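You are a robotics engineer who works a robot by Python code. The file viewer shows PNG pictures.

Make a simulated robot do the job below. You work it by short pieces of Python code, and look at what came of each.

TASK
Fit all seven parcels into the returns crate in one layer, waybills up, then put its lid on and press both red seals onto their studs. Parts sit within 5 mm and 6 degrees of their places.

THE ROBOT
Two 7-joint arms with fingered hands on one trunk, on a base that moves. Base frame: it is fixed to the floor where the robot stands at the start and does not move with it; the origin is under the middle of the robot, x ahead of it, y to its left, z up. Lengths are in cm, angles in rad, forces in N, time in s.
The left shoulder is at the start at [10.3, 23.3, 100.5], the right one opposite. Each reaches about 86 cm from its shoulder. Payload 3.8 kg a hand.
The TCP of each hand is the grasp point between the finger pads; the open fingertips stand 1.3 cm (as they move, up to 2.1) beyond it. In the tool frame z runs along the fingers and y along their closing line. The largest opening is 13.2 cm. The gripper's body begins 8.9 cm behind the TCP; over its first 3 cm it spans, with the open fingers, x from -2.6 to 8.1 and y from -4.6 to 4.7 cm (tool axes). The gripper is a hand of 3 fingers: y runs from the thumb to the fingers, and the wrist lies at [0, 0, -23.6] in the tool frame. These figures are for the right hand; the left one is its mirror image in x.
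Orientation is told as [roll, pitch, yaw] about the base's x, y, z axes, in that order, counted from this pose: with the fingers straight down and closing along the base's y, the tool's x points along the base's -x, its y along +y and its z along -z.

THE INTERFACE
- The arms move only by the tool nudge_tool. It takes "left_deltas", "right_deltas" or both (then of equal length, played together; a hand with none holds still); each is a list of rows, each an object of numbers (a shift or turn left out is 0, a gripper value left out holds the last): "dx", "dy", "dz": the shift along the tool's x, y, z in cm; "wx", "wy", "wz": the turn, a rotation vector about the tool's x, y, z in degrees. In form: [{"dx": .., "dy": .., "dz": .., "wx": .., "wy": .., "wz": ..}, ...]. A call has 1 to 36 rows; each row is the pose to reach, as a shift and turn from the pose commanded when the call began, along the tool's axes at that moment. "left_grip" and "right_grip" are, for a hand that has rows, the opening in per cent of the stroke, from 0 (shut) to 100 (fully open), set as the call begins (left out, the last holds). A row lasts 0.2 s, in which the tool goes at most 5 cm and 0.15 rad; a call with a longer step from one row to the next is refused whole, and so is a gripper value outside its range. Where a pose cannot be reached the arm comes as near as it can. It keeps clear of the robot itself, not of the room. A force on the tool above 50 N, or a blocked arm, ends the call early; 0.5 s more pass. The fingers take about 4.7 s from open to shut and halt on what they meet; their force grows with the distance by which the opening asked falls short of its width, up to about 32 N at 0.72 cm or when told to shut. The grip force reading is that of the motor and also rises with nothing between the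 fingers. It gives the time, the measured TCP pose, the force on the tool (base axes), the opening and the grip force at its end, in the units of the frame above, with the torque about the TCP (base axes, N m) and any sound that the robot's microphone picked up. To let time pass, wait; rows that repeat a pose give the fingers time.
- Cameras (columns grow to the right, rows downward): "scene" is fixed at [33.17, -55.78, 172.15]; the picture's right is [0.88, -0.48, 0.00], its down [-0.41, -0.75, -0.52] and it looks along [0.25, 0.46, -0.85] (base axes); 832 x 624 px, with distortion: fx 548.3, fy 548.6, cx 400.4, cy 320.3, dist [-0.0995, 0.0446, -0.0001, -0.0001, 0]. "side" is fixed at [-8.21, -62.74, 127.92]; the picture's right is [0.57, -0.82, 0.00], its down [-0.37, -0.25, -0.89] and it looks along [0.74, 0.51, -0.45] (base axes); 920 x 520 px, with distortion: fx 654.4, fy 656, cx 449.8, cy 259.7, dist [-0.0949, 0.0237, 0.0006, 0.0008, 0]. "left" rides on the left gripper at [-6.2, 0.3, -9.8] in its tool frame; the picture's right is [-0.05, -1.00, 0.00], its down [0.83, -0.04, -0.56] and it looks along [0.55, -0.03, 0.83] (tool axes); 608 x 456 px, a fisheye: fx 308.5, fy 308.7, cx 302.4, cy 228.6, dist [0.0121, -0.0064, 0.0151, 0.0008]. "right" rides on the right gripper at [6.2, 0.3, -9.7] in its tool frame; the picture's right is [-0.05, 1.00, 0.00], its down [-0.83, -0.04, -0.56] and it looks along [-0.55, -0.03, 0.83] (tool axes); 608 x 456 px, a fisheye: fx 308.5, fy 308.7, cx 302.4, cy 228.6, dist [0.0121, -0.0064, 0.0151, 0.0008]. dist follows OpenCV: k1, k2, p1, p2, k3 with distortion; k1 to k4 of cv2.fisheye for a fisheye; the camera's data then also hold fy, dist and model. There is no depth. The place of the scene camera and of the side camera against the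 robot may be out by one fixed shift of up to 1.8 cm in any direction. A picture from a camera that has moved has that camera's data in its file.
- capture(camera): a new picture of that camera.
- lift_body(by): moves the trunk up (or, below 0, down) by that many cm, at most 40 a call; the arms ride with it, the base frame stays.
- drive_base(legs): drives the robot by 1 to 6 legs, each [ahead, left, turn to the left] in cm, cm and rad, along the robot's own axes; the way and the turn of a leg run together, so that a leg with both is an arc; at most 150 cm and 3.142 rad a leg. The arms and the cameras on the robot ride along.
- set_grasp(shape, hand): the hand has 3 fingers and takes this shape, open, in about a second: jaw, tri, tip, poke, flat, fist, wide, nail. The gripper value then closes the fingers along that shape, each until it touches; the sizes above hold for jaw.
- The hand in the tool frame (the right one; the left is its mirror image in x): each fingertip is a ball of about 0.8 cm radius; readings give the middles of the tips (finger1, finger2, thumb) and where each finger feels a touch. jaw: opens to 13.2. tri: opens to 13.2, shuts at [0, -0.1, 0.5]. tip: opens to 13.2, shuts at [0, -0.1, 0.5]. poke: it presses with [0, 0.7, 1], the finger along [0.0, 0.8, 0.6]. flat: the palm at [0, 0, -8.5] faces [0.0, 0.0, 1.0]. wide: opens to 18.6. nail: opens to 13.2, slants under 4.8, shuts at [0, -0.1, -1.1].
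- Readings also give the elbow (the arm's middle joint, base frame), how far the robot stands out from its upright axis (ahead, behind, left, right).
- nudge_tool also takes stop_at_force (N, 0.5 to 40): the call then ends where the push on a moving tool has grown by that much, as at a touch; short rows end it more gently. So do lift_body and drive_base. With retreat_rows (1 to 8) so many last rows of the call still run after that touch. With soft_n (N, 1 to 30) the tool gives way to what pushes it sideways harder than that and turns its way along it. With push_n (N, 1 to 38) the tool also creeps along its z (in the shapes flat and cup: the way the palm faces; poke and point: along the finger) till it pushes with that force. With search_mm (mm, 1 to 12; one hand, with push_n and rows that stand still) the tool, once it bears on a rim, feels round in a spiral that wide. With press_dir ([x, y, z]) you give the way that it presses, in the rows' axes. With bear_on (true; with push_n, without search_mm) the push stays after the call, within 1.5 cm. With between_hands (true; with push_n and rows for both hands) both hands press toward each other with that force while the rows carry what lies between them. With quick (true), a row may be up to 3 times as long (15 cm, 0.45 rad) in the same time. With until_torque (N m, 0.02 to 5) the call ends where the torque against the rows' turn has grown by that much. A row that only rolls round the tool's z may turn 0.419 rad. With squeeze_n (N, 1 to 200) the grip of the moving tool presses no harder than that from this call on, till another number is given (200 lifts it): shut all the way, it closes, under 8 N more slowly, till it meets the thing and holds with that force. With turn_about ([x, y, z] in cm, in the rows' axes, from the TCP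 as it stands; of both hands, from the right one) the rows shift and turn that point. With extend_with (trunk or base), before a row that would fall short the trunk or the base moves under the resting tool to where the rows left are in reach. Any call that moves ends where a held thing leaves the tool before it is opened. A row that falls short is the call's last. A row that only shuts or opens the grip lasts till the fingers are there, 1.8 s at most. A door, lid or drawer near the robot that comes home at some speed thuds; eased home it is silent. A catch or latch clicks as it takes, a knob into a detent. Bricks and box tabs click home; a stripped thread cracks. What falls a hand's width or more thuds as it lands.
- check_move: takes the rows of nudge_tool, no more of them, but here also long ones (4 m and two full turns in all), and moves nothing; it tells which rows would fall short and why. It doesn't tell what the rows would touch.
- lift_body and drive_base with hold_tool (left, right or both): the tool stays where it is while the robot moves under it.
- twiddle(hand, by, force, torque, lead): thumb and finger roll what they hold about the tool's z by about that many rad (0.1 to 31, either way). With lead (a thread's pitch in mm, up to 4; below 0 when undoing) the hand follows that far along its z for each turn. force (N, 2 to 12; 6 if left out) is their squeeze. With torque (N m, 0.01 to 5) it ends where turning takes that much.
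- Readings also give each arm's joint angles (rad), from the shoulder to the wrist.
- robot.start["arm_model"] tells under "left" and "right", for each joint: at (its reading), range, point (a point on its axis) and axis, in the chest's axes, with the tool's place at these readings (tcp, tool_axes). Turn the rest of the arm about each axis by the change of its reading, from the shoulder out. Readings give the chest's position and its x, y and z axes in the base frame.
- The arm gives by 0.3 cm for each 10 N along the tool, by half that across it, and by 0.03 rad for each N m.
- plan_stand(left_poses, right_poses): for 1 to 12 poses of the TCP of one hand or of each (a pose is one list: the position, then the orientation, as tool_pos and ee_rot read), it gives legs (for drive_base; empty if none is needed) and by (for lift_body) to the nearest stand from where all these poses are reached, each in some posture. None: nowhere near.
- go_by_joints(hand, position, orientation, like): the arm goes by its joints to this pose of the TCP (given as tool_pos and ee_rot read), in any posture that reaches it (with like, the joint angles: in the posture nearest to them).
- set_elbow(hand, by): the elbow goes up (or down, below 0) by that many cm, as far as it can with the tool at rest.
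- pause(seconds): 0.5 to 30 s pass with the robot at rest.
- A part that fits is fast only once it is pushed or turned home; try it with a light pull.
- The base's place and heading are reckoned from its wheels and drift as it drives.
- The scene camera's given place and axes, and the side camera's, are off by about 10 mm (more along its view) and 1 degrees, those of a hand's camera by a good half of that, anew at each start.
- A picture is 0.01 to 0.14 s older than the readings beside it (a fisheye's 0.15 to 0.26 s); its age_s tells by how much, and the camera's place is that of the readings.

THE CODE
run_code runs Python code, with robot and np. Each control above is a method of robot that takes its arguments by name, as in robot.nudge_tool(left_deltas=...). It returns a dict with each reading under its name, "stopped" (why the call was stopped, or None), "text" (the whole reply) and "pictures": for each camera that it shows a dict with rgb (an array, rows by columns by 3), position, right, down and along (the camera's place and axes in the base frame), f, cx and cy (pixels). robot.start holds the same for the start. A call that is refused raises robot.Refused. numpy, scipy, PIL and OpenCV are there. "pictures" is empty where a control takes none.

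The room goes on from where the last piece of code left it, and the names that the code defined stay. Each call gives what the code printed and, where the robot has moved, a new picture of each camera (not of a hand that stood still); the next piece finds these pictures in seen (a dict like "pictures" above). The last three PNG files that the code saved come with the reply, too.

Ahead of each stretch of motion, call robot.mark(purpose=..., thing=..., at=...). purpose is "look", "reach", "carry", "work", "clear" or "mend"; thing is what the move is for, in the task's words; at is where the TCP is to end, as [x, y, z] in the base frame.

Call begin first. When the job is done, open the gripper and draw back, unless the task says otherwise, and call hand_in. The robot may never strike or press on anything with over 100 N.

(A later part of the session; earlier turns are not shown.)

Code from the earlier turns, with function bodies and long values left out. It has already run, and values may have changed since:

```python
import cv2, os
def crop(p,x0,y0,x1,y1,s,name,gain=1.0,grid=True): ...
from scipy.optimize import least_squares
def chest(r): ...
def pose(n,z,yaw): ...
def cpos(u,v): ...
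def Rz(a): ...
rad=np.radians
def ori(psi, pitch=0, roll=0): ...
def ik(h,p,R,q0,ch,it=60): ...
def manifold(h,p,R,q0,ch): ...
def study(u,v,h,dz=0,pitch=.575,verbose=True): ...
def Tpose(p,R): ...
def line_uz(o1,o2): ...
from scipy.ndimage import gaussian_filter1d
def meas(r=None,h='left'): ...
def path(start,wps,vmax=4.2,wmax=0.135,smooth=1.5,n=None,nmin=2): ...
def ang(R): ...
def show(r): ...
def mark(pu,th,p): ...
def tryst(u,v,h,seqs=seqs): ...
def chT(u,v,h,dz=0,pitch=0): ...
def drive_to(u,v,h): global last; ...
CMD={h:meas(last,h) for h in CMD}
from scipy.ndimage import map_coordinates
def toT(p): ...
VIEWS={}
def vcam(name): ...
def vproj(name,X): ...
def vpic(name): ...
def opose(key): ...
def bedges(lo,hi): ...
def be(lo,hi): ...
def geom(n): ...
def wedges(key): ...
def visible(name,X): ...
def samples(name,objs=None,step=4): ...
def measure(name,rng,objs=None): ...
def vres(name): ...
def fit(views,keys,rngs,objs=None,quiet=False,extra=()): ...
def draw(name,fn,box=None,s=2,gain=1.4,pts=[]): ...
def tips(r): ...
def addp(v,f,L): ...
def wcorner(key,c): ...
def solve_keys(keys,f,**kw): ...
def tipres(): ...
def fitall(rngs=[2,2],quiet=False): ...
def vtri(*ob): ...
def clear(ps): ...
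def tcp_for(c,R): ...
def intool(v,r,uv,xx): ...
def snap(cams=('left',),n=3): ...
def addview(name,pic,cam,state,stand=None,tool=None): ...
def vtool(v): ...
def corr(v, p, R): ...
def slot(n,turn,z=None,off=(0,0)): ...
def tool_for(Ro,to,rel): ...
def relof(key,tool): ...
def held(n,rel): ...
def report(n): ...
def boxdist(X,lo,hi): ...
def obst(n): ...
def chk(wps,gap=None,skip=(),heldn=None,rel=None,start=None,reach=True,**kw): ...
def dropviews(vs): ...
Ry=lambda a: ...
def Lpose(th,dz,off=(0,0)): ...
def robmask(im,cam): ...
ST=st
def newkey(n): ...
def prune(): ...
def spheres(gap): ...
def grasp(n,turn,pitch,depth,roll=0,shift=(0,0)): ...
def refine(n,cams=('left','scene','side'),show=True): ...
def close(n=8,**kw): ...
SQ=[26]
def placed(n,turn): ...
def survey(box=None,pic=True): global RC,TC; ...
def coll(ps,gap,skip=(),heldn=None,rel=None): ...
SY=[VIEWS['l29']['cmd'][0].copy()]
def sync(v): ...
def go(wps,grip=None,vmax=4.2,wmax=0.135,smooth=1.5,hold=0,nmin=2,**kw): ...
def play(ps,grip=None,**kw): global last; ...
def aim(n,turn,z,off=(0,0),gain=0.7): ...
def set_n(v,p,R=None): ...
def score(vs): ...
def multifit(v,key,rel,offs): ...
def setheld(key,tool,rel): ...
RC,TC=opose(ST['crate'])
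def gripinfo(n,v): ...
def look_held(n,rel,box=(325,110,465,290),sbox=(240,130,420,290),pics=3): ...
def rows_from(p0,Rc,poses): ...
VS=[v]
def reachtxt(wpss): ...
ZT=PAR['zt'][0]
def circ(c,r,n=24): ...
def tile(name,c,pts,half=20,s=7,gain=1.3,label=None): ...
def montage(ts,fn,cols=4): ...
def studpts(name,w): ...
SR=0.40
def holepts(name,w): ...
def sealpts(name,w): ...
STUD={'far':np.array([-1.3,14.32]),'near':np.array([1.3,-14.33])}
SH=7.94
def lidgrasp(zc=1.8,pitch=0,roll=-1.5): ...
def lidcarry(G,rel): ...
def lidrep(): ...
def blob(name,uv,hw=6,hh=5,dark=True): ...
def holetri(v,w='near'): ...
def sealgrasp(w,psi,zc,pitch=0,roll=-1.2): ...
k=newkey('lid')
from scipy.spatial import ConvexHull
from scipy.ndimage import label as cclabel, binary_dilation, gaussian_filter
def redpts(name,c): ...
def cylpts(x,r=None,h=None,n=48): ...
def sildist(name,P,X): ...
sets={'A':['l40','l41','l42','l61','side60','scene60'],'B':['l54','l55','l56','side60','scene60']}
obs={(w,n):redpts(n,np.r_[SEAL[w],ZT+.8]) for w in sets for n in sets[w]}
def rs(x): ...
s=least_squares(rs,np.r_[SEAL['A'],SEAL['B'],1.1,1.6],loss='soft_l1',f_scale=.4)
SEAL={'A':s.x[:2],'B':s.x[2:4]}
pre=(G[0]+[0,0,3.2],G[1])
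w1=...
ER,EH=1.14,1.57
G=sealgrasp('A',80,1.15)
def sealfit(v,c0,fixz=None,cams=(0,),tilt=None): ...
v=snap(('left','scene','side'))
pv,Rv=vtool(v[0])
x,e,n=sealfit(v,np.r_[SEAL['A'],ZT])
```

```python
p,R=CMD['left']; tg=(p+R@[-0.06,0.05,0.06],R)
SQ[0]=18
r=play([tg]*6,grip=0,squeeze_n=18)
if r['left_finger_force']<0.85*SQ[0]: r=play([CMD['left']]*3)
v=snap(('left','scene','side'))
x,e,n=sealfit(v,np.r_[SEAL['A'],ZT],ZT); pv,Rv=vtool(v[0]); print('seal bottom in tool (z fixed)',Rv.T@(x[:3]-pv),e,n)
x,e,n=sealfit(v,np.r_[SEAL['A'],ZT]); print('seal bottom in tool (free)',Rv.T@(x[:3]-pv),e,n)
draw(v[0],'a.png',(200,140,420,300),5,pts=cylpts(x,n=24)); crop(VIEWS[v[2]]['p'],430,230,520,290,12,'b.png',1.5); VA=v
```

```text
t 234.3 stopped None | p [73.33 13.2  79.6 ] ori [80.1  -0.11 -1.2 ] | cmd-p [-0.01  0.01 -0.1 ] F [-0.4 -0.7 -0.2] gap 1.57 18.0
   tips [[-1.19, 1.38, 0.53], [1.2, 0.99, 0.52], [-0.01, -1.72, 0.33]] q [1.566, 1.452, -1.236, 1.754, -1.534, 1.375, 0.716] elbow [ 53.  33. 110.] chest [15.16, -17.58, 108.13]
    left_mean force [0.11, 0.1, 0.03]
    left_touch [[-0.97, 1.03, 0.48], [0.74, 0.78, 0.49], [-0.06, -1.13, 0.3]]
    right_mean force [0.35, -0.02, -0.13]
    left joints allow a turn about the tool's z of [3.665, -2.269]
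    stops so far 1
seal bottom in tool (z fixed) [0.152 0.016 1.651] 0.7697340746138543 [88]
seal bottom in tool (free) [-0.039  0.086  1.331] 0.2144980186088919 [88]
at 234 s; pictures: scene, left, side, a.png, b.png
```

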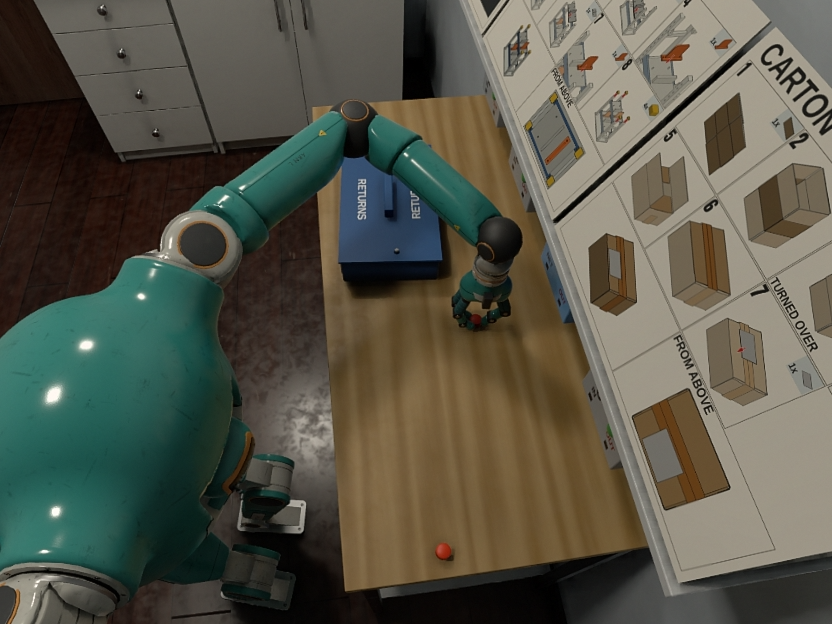

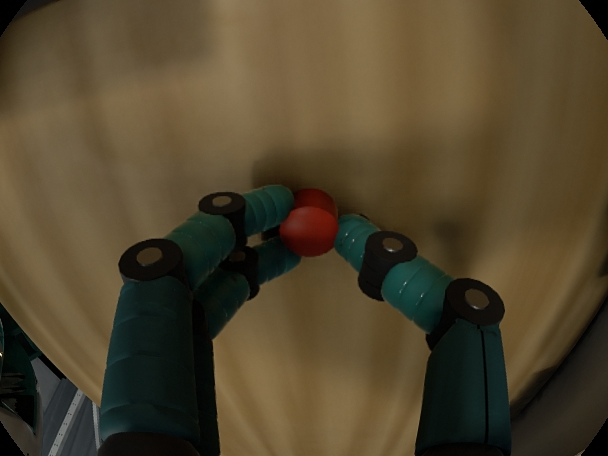

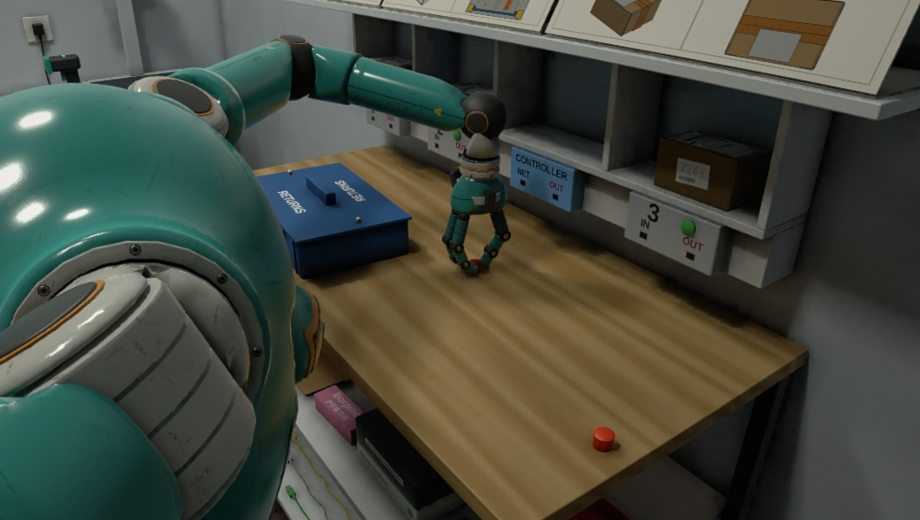

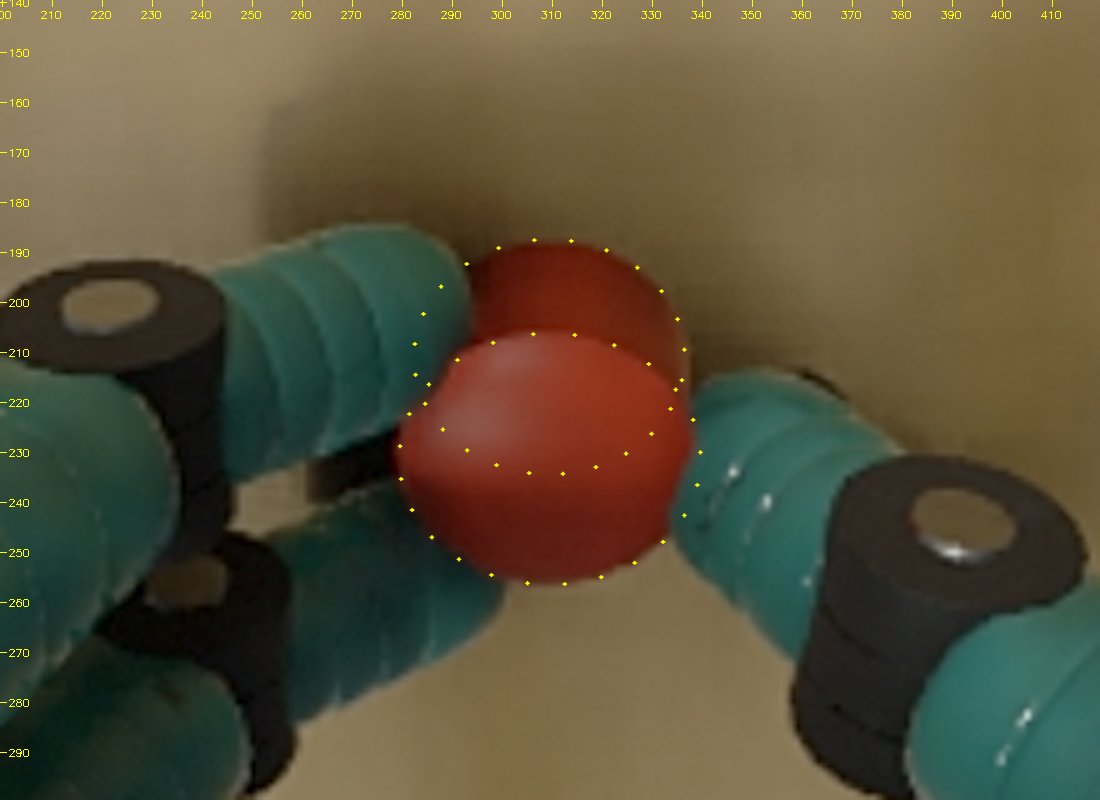

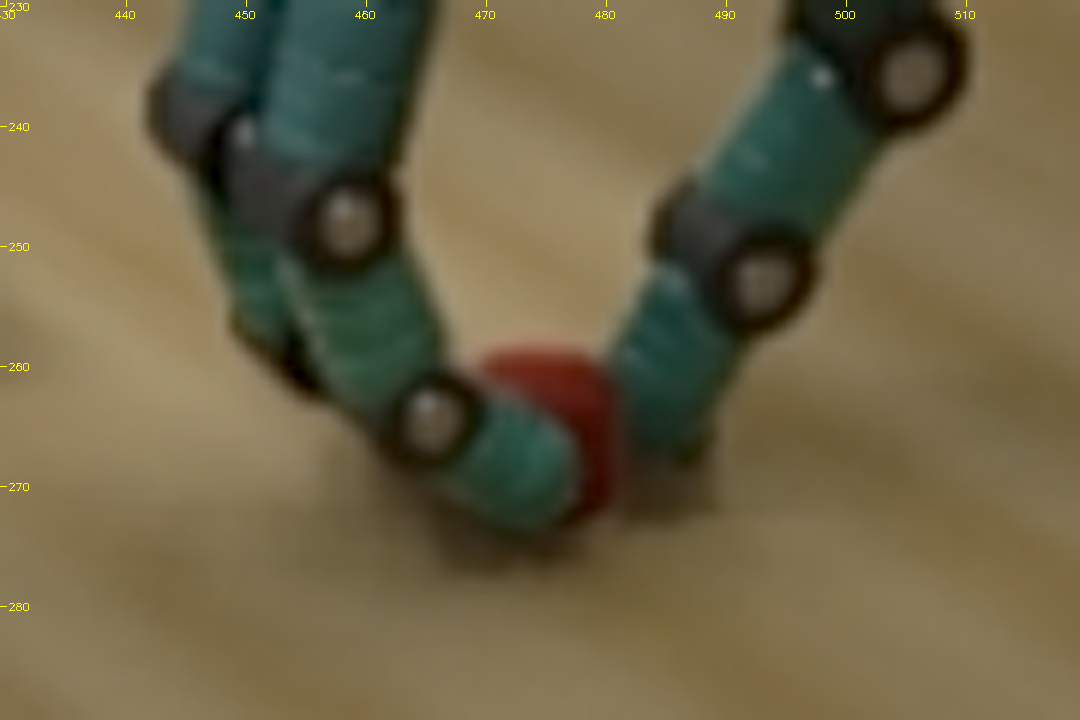

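```python
SREL=np.array([0.05,0.05,1.5])
def studW(w,z): Rc,tc=opose(ST['crate']); return tc+Rc@np.r_[STUD[w],z]
p,R=CMD['left']; R2=Rz(rad(5))@R
H=(studW('far',SH+2.8)-R2@SREL,R2)
wps=[(p+[-0.6,0,3],R),(np.array([67,18,89.5]),R),(np.array([63,35,92.5]),R2),(H[0]+[0.4,-2,1.8],R2),H]
chk(wps,gap=1.6,vmax=3,smooth=2.5)
mark('carry','red seal',studW('far',7.0)-R2@SREL)
r=go(wps,vmax=3,smooth=2.5)
def seallook(w,cams=(0,)):
    v=snap(('left','scene','side')); fit(v,['n.'+v[0]],[8,5,3,2]); pv,Rv=vtool(v[0]); Rc,tc=opose(ST['crate'])
    print('vis-cmd',pv-CMD['left'][0],'vis-meas',pv-meas()[0],ang(Rv))
    c0=pv+Rv@SREL; rep=lambda c:(Rc.T@(c-studW(w,0))).round(2)
    print('by SREL',rep(c0))
    for nm,kw in (('hand zfix',dict(fixz=c0[2])),('hand free',{}),('hand tilt',dict(fixz=c0[2],tilt=0.3)),('fixed',dict(cams=(1,2))),('all',dict(cams=(0,1,2)))):
        try:
            x,e,n=sealfit(v,c0,**kw); print(nm,rep(x[:3]),np.degrees(x[3:]).round(1),round(e,2),n,'in tool',(Rv.T@(x[:3]-pv)).round(2))
            if nm=='hand zfix': x0=x
        except Exception as ex: print(nm,'failed',ex)
    P=np.r_[cylpts(x0,n=24),circ(studW(w,7.74),SR,12),[studW(w,SH)]]
    draw(v[0],'a.png',(160,100,460,330),4,pts=P)
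    montage([tile(k,studW(w,8.8),P,half=20,s=14,gain=1.5) for k in v[1:]],'b.png',2)
    return v,x0
v,x0=seallook('far')
```

```text
20 {'hand-table': (0.34, 0), 'hand-crate': (2.8, 59)} every row is in reach
t 238.8 stopped None | p [59.72 55.54 90.48] ori [84.97 -0.23 -1.2 ] | cmd-p [ 0.09  0.11 -0.29] F [-0.1  0.4 -0.1] gap 1.57 18.4
   tips [[-1.19, 1.38, 0.53], [1.2, 0.99, 0.52], [-0.01, -1.72, 0.33]] q [1.527, 2.161, -1.578, 1.229, -1.049, 1.353, -0.506] elbow [ 34.  41. 120.] chest [15.17, -17.68, 108.29]
    left_touch [[-0.93, 0.96, 0.44], [0.64, 0.83, 0.55], [-0.13, -1.12, 0.31]]
    left joints allow a turn about the tool's z of [2.443, -3.491]
    stops so far 1
{'l73': (260, 0.31), 'scene73': (172, 0.18), 'side73': (181, 0.18)}
vis-cmd [ 0.02  -0.063  0.276] vis-meas [ 0.107  0.047 -0.017] [84.992 -0.074 -1.175]
by SREL [ 0.03 -0.06 11.02]
hand zfix [ 0.23  0.39 11.02] [-0. -0.] 0.21 [98] in tool [-0.39 -0.16  1.5 ]
hand free [ 0.23  0.4  11.03] [-0. -0.] 0.2 [98] in tool [-0.4  -0.15  1.48]
hand tilt [ 0.24  0.38 11.02] [-0.4 -1. ] 0.18 [98] in tool [-0.39 -0.17  1.5 ]
fixed [ 0.3   0.93 10.41] [-0. -0.] 0.82 [29, 19] in tool [-0.94 -0.24  2.1 ]
all [ 0.24  0.36 10.97] [-0. -0.] 0.56 [98, 29, 19] in tool [-0.37 -0.16  1.54]
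at 239 s; pictures: scene, left, side, a.png, b.png
```

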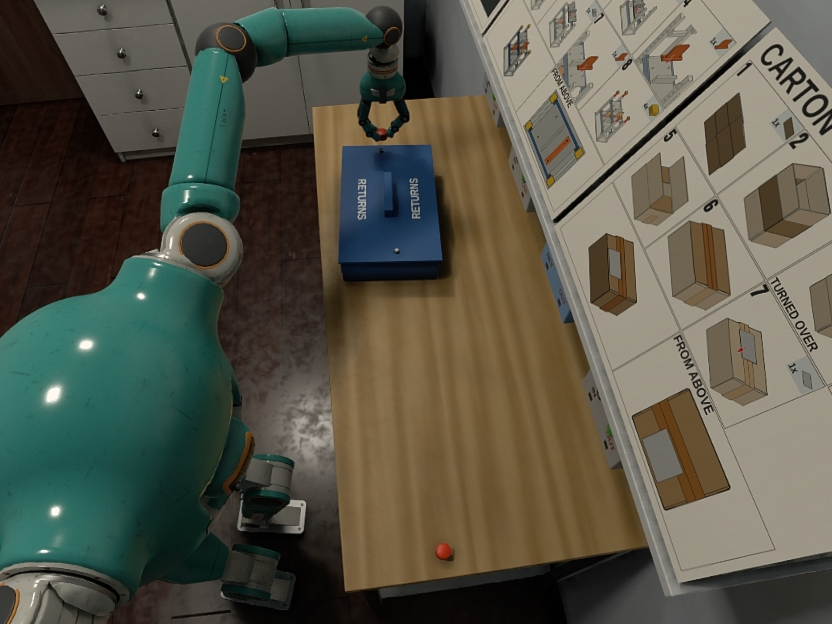

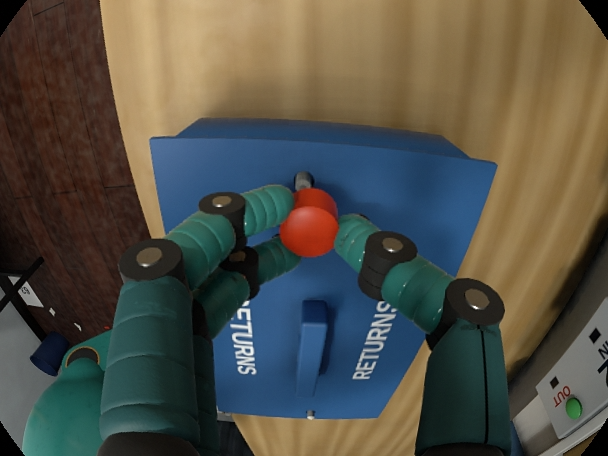

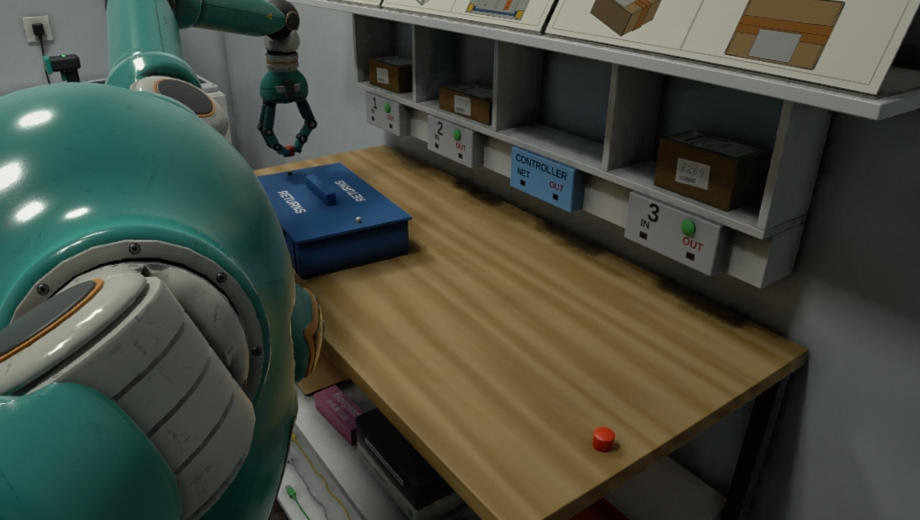

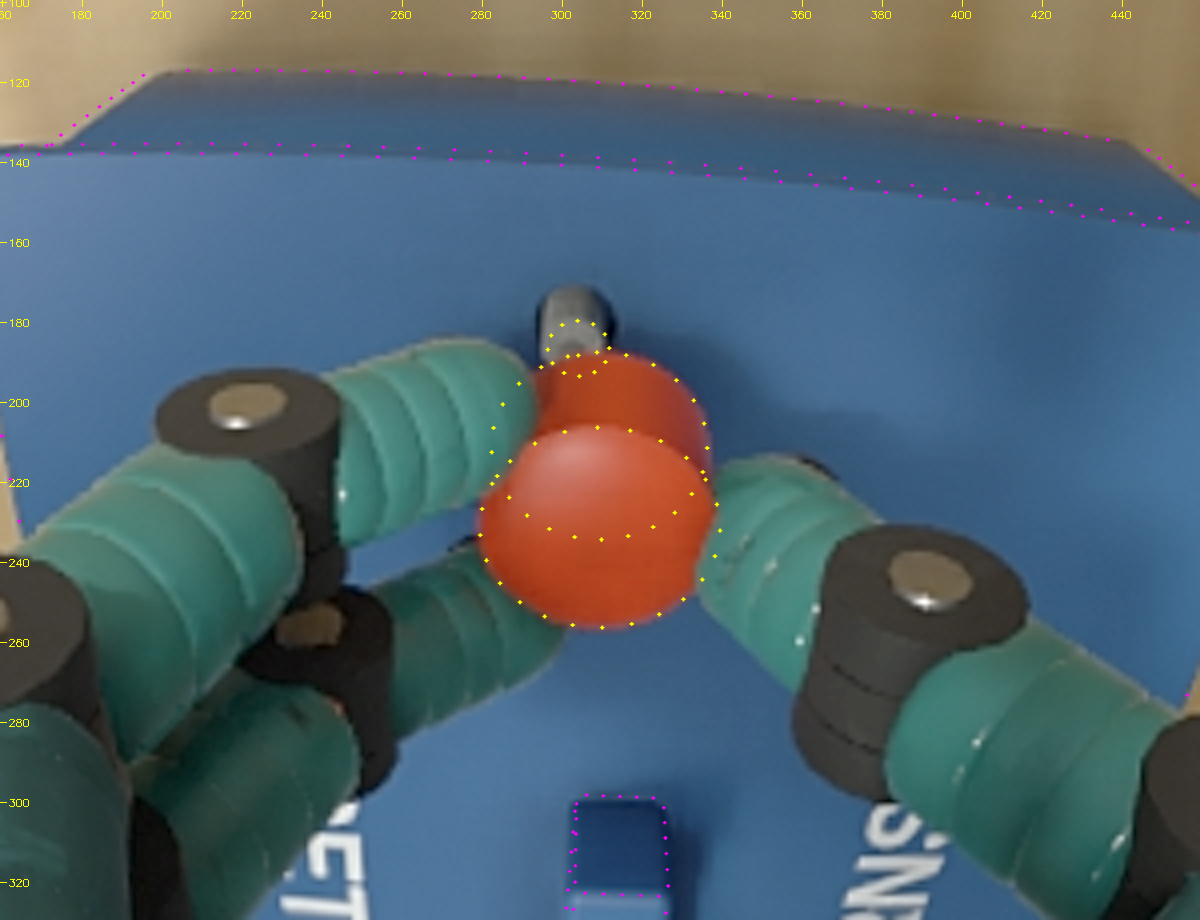

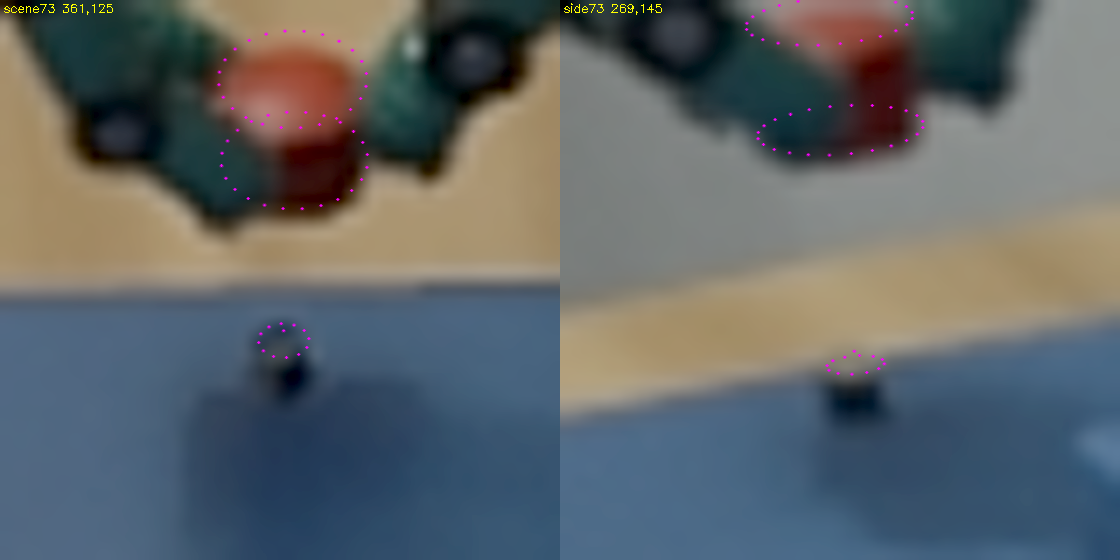

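```python
for k in ('l69','l70','l71','l72','l73'):
    V=VIEWS[k]; pv,Rv=vtool(k); Rk,tk=vcam(k); print(k,Rv.T@(tk-pv))
```

```text
l69 [-6.633  0.687 -9.805]
l70 [-6.767  0.635 -9.861]
l71 [-6.702  0.741 -9.863]
l72 [-6.522  0.791 -9.898]
l73 [-6.904  0.555 -9.77 ]
at 239 s; pictures: none, as the robot has not moved
```

```python
CT=np.mean([vtool(k)[1].T@(vcam(k)[1]-vtool(k)[0]) for k in VIEWS if k[0]=='l' and int(k[1:])>=8],0); print(CT)
_vtool=vtool
def vtool(v):
    p,R=_vtool(v); return vcam(v)[1]-R@CT,R
SREL=CT+np.array([6.904-0.39+0.04,-0.555-0.16,11.34]); print(SREL)
p,R=CMD['left']
r=go([(p+RC@[-0.23,-0.33,-1.2],R),(p+RC@[-0.23,-0.33,-2.4],R)],vmax=.5,smooth=0,stop_at_force=4)
VS.append(v); v,x0=seallook('far')
```

```text
[-6.705  0.652 -9.786]
[-0.151 -0.063  1.554]
t 240.5 stopped None | p [59.54 55.26 88.07] ori [84.97 -0.23 -1.2 ] | cmd-p [ 0.01  0.09 -0.28] F [ 0.4 -0.2 -1.1] gap 1.57 18.1
   tips [[-1.19, 1.38, 0.53], [1.2, 0.99, 0.52], [-0.01, -1.72, 0.33]] q [1.506, 2.157, -1.63, 1.274, -1.023, 1.271, -0.497] elbow [ 35.  41. 120.] chest [15.18, -17.68, 108.29]
    left_touch [[-0.91, 0.96, 0.4], [0.63, 0.75, 0.48], [-0.12, -1.14, 0.28]]
    left joints allow a turn about the tool's z of [2.443, -3.491]
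    stops so far 1
{'l74': (239, 0.29), 'scene74': (171, 0.18), 'side74': (180, 0.18)}
vis-cmd [0.025 0.175 0.256] vis-meas [ 0.033  0.262 -0.026] [84.948 -0.193 -1.217]
by SREL [-0.11  0.05  8.54]
hand zfix [-0.08  0.06  8.54] [ 0. -0.] 0.42 [98] in tool [-0.15 -0.09  1.55]
hand free [-0.11  0.15  8.71] [-0. -0.] 0.16 [98] in tool [-0.25 -0.06  1.39]
hand tilt [-0.07  0.08  8.54] [ 2.9 -2.5] 0.33 [98] in tool [-0.18 -0.1   1.55]
fixed [-0.18  0.53  8.01] [-0.  0.] 0.9 [22, 21] in tool [-0.63 -0.01  2.09]
all [-0.1   0.12  8.65] [-0. -0.] 0.59 [98, 22, 21] in tool [-0.21 -0.07  1.44]
at 241 s; pictures: scene, left, side, a.png, b.png
```

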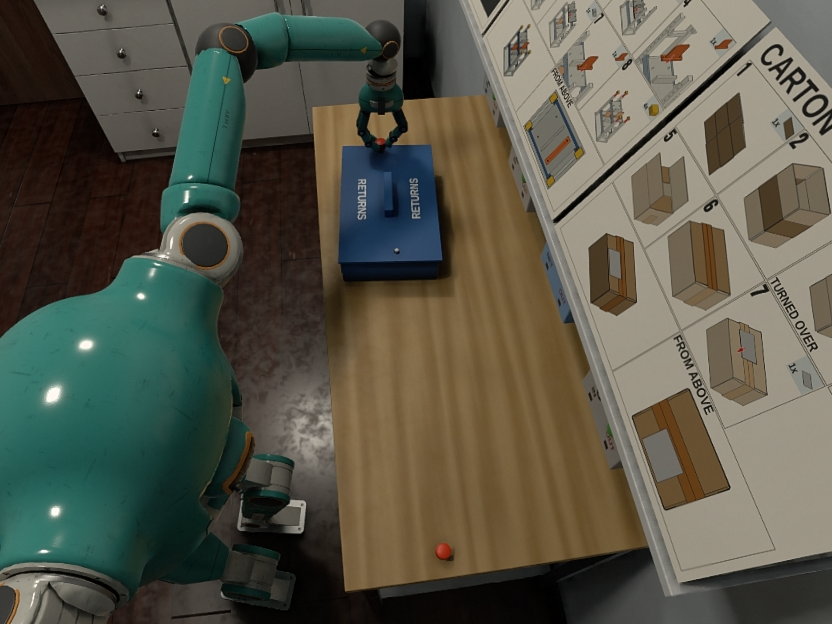

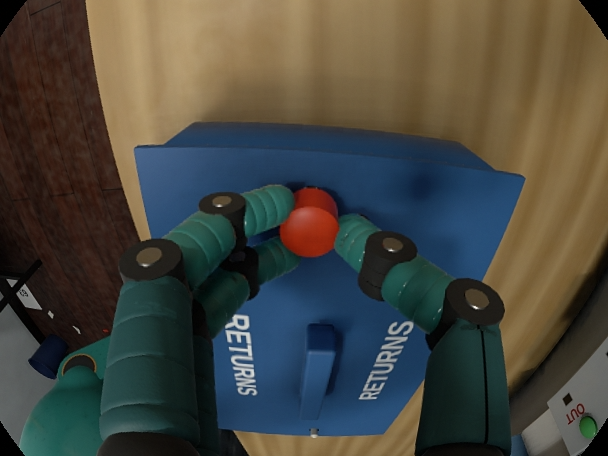

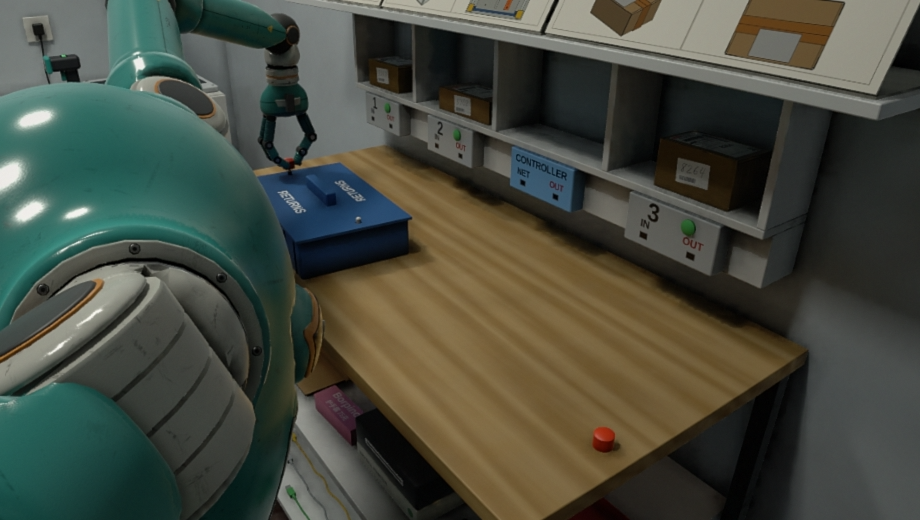

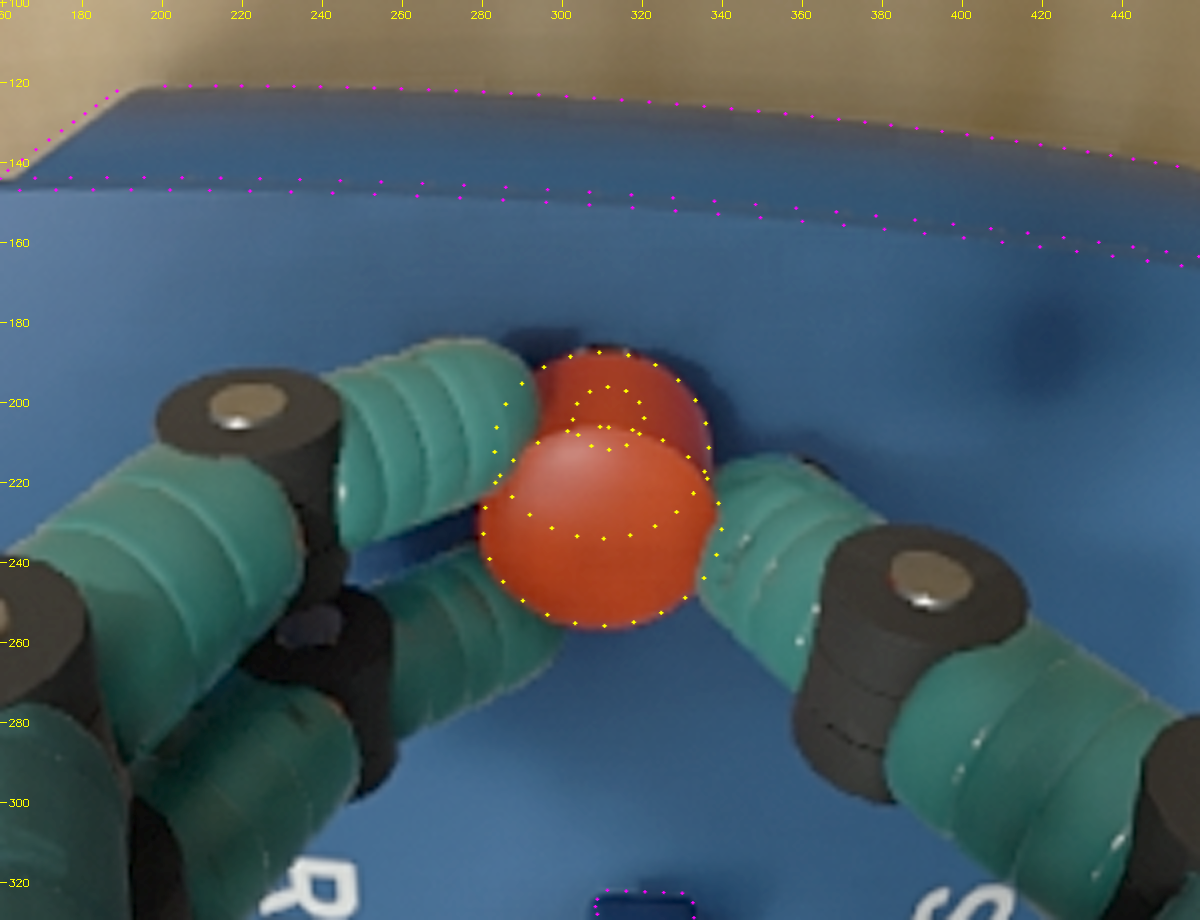

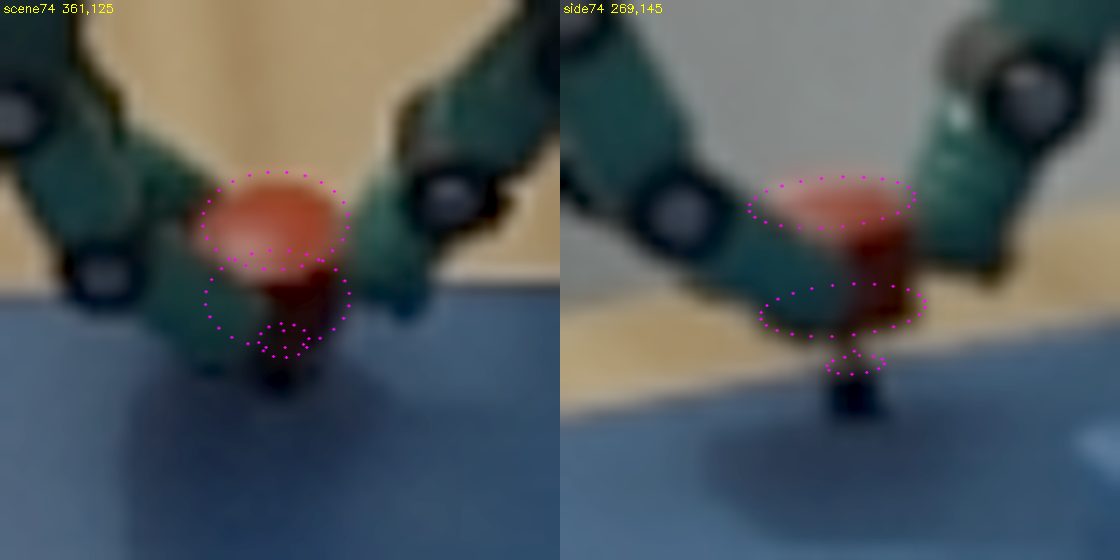

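```python
p,R=CMD['left']
r=go([(p+RC@[0.09,-0.07,-0.35],R),(p+RC@[0.09,-0.07,-1.7],R)],vmax=.17,smooth=0,stop_at_force=5)
print([l for l in r['text'].split('\n') if 'sound' in l or 'click' in l or 'heard' in l])
v,x0=seallook('far')
```

```text
t 243.5 stopped stopped in row 12 (left hand): the force on the tool changed by as much as was asked; the commanded pose now lies on the row's line, as far along as the tool got | p [59.56 55.3  86.71] ori [85.09 -0.34 -1.32] | cmd-p [ 0.01  0.09 -0.28] F [-3.8 -0.3  0.9] gap 1.56 17.9
   tips [[-1.19, 1.38, 0.53], [1.2, 0.99, 0.52], [-0.01, -1.72, 0.33]] q [1.491, 2.142, -1.653, 1.276, -1.007, 1.232, -0.501] elbow [ 35.  42. 119.] chest [15.15, -17.67, 108.29]
    left_touch [[-0.93, 1.08, 0.42], [0.74, 0.83, 0.47], [-0.08, -1.15, 0.38]]
    left joints allow a turn about the tool's z of [2.443, -3.491]
    heard snap
    stops so far 1
    stopped in row 12 (left hand) the force on the tool changed by as much as was asked; the commanded pose now lies on the row's line, as far along as the tool got
['heard: snap']
{'l75': (236, 0.31), 'scene75': (168, 0.2), 'side75': (175, 0.19)}
vis-cmd [-0.018  0.169  0.265] vis-meas [-0.01   0.256 -0.018] [85.039 -0.329 -1.294]
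by SREL [-0.14  0.09  7.19]
hand zfix [-0.17  0.05  7.19] [ 0. -0.] 0.36 [95] in tool [-0.12 -0.03  1.55]
hand free [-0.19  0.12  7.31] [0. 0.] 0.19 [95] in tool [-0.19 -0.01  1.44]
hand tilt [-0.18  0.09  7.19] [ 3.2 -0.8] 0.32 [95] in tool [-0.15 -0.03  1.55]
fixed [-0.1   0.31  6.8 ] [ 0. -0.] 0.64 [17, 14] in tool [-0.37 -0.11  1.94]
all [-0.18  0.08  7.24] [ 0. -0.] 0.52 [95, 17, 14] in tool [-0.14 -0.02  1.51]
at 244 s; pictures: scene, left, side, a.png, b.png
```

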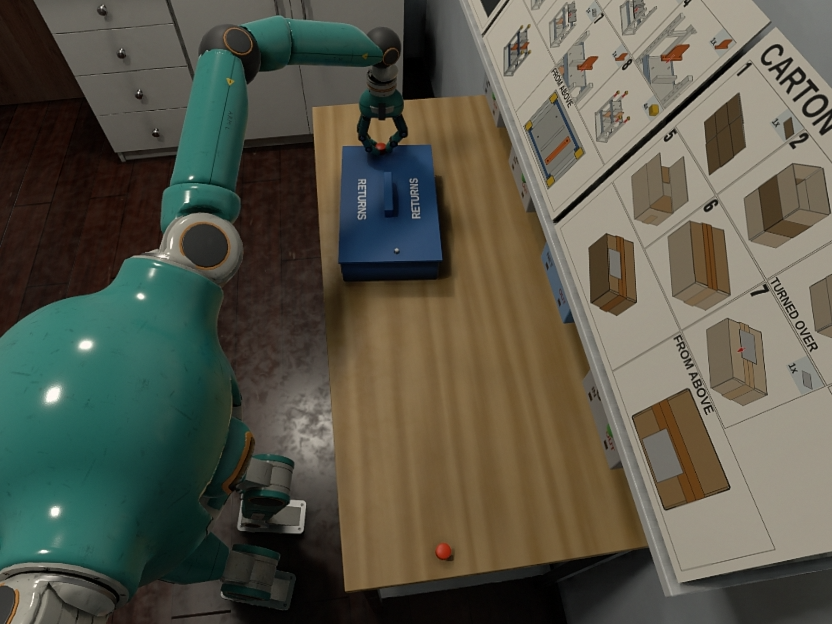

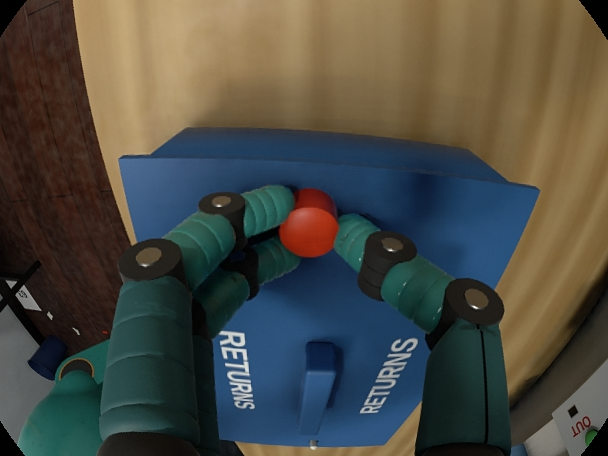

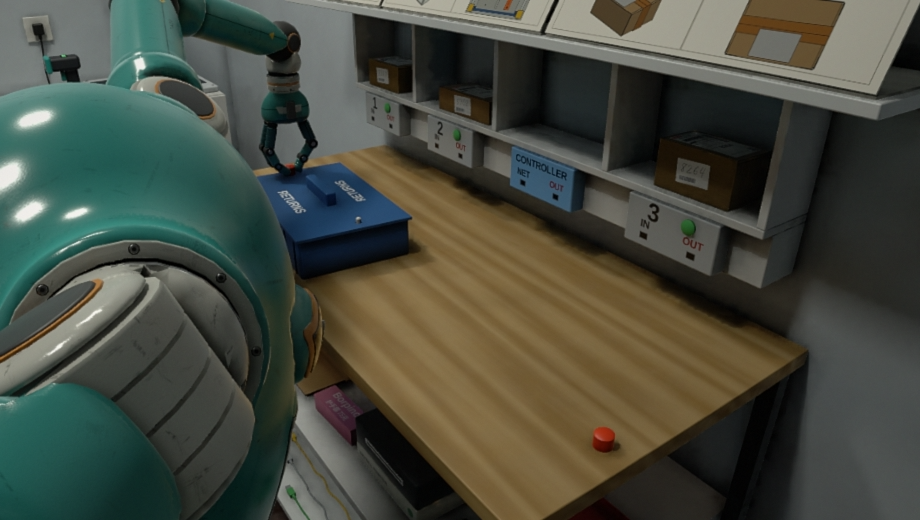

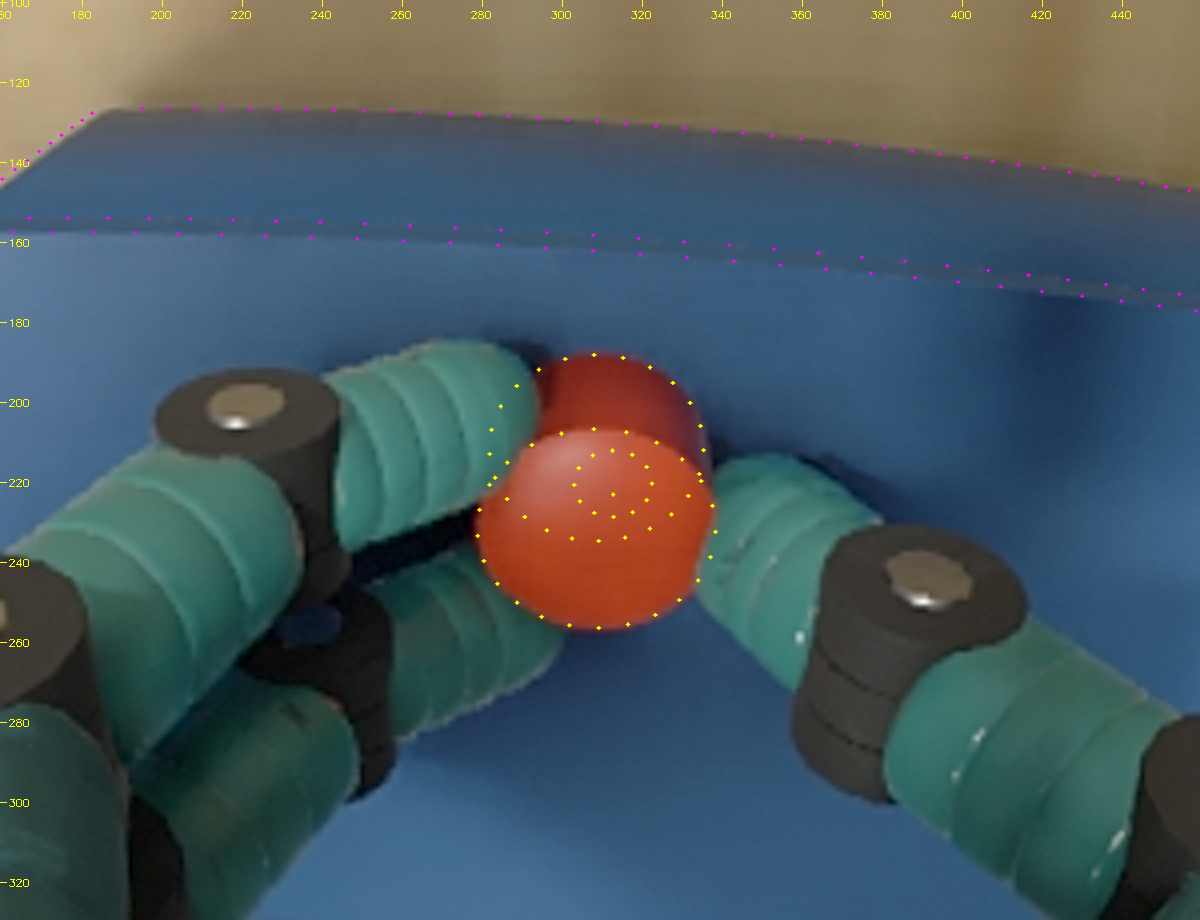

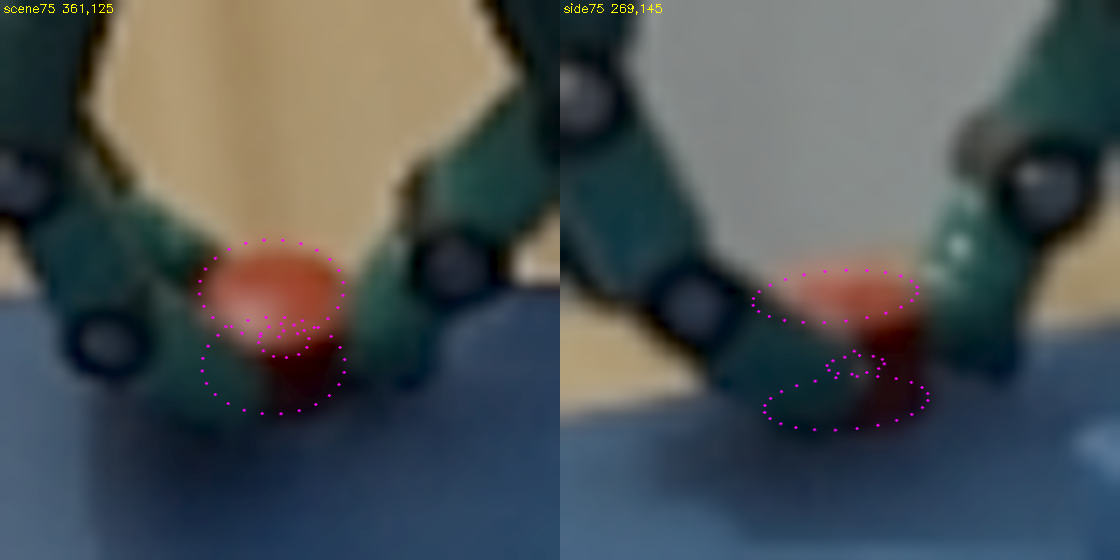

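```python
mark('work','red seal',CMD['left'][0]); z0=meas()[0][2]
r=play([CMD['left']]*8,push_n=15,soft_n=2)
print('sank',z0-meas()[0][2])
CMD['left']=(meas()[0]-[0,0,0.6],CMD['left'][1])
v,x0=seallook('far')
```

```text
t 245.2 stopped None | p [59.67 55.35 86.58] ori [85.09 -0.52 -0.92] | cmd-p [-0.1   0.03 -0.15] F [-1.8 -0.5 14.4] gap 1.57 18.1
   tips [[-1.18, 1.5, 0.5], [1.2, 1.02, 0.36], [0.03, -1.63, 0.25]] q [1.485, 2.14, -1.66, 1.279, -1.0, 1.215, -0.503] elbow [ 35.  41. 119.] chest [15.12, -17.63, 108.18]
    left_mean force [-1.8, 0.74, 12.06]
    left_touch [[-0.89, 0.98, 0.39], [0.73, 0.68, 0.4], [-0.1, -1.11, 0.31]]
    right_mean force [-0.24, -0.2, -0.18]
    left joints allow a turn about the tool's z of [2.443, -3.491]
    stops so far 1
sank 0.12999999999999545
{'l76': (239, 0.28), 'scene76': (167, 0.2), 'side76': (174, 0.17)}
vis-cmd [-0.039  0.154  0.477] vis-meas [-0.039  0.154 -0.123] [85.036 -0.465 -0.924]
by SREL [-0.05  0.05  6.96]
hand zfix [-0.07 -0.06  6.96] [ 0. -0.] 0.75 [95] in tool [-0.05 -0.04  1.55]
hand free [-0.11  0.1   7.25] [-0.  0.] 0.18 [95] in tool [-0.21  0.    1.26]
hand tilt [-0.06 -0.03  6.96] [ 3.3 -2.2] 0.68 [95] in tool [-0.07 -0.05  1.55]
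fixed [-0.07  0.34  6.78] [ 0. -0.] 0.85 [23, 13] in tool [-0.45 -0.04  1.73]
all [-0.1   0.06  7.18] [ 0. -0.] 0.57 [95, 23, 13] in tool [-0.17 -0.01  1.33]
at 245 s; pictures: scene, side, a.png, b.png
```

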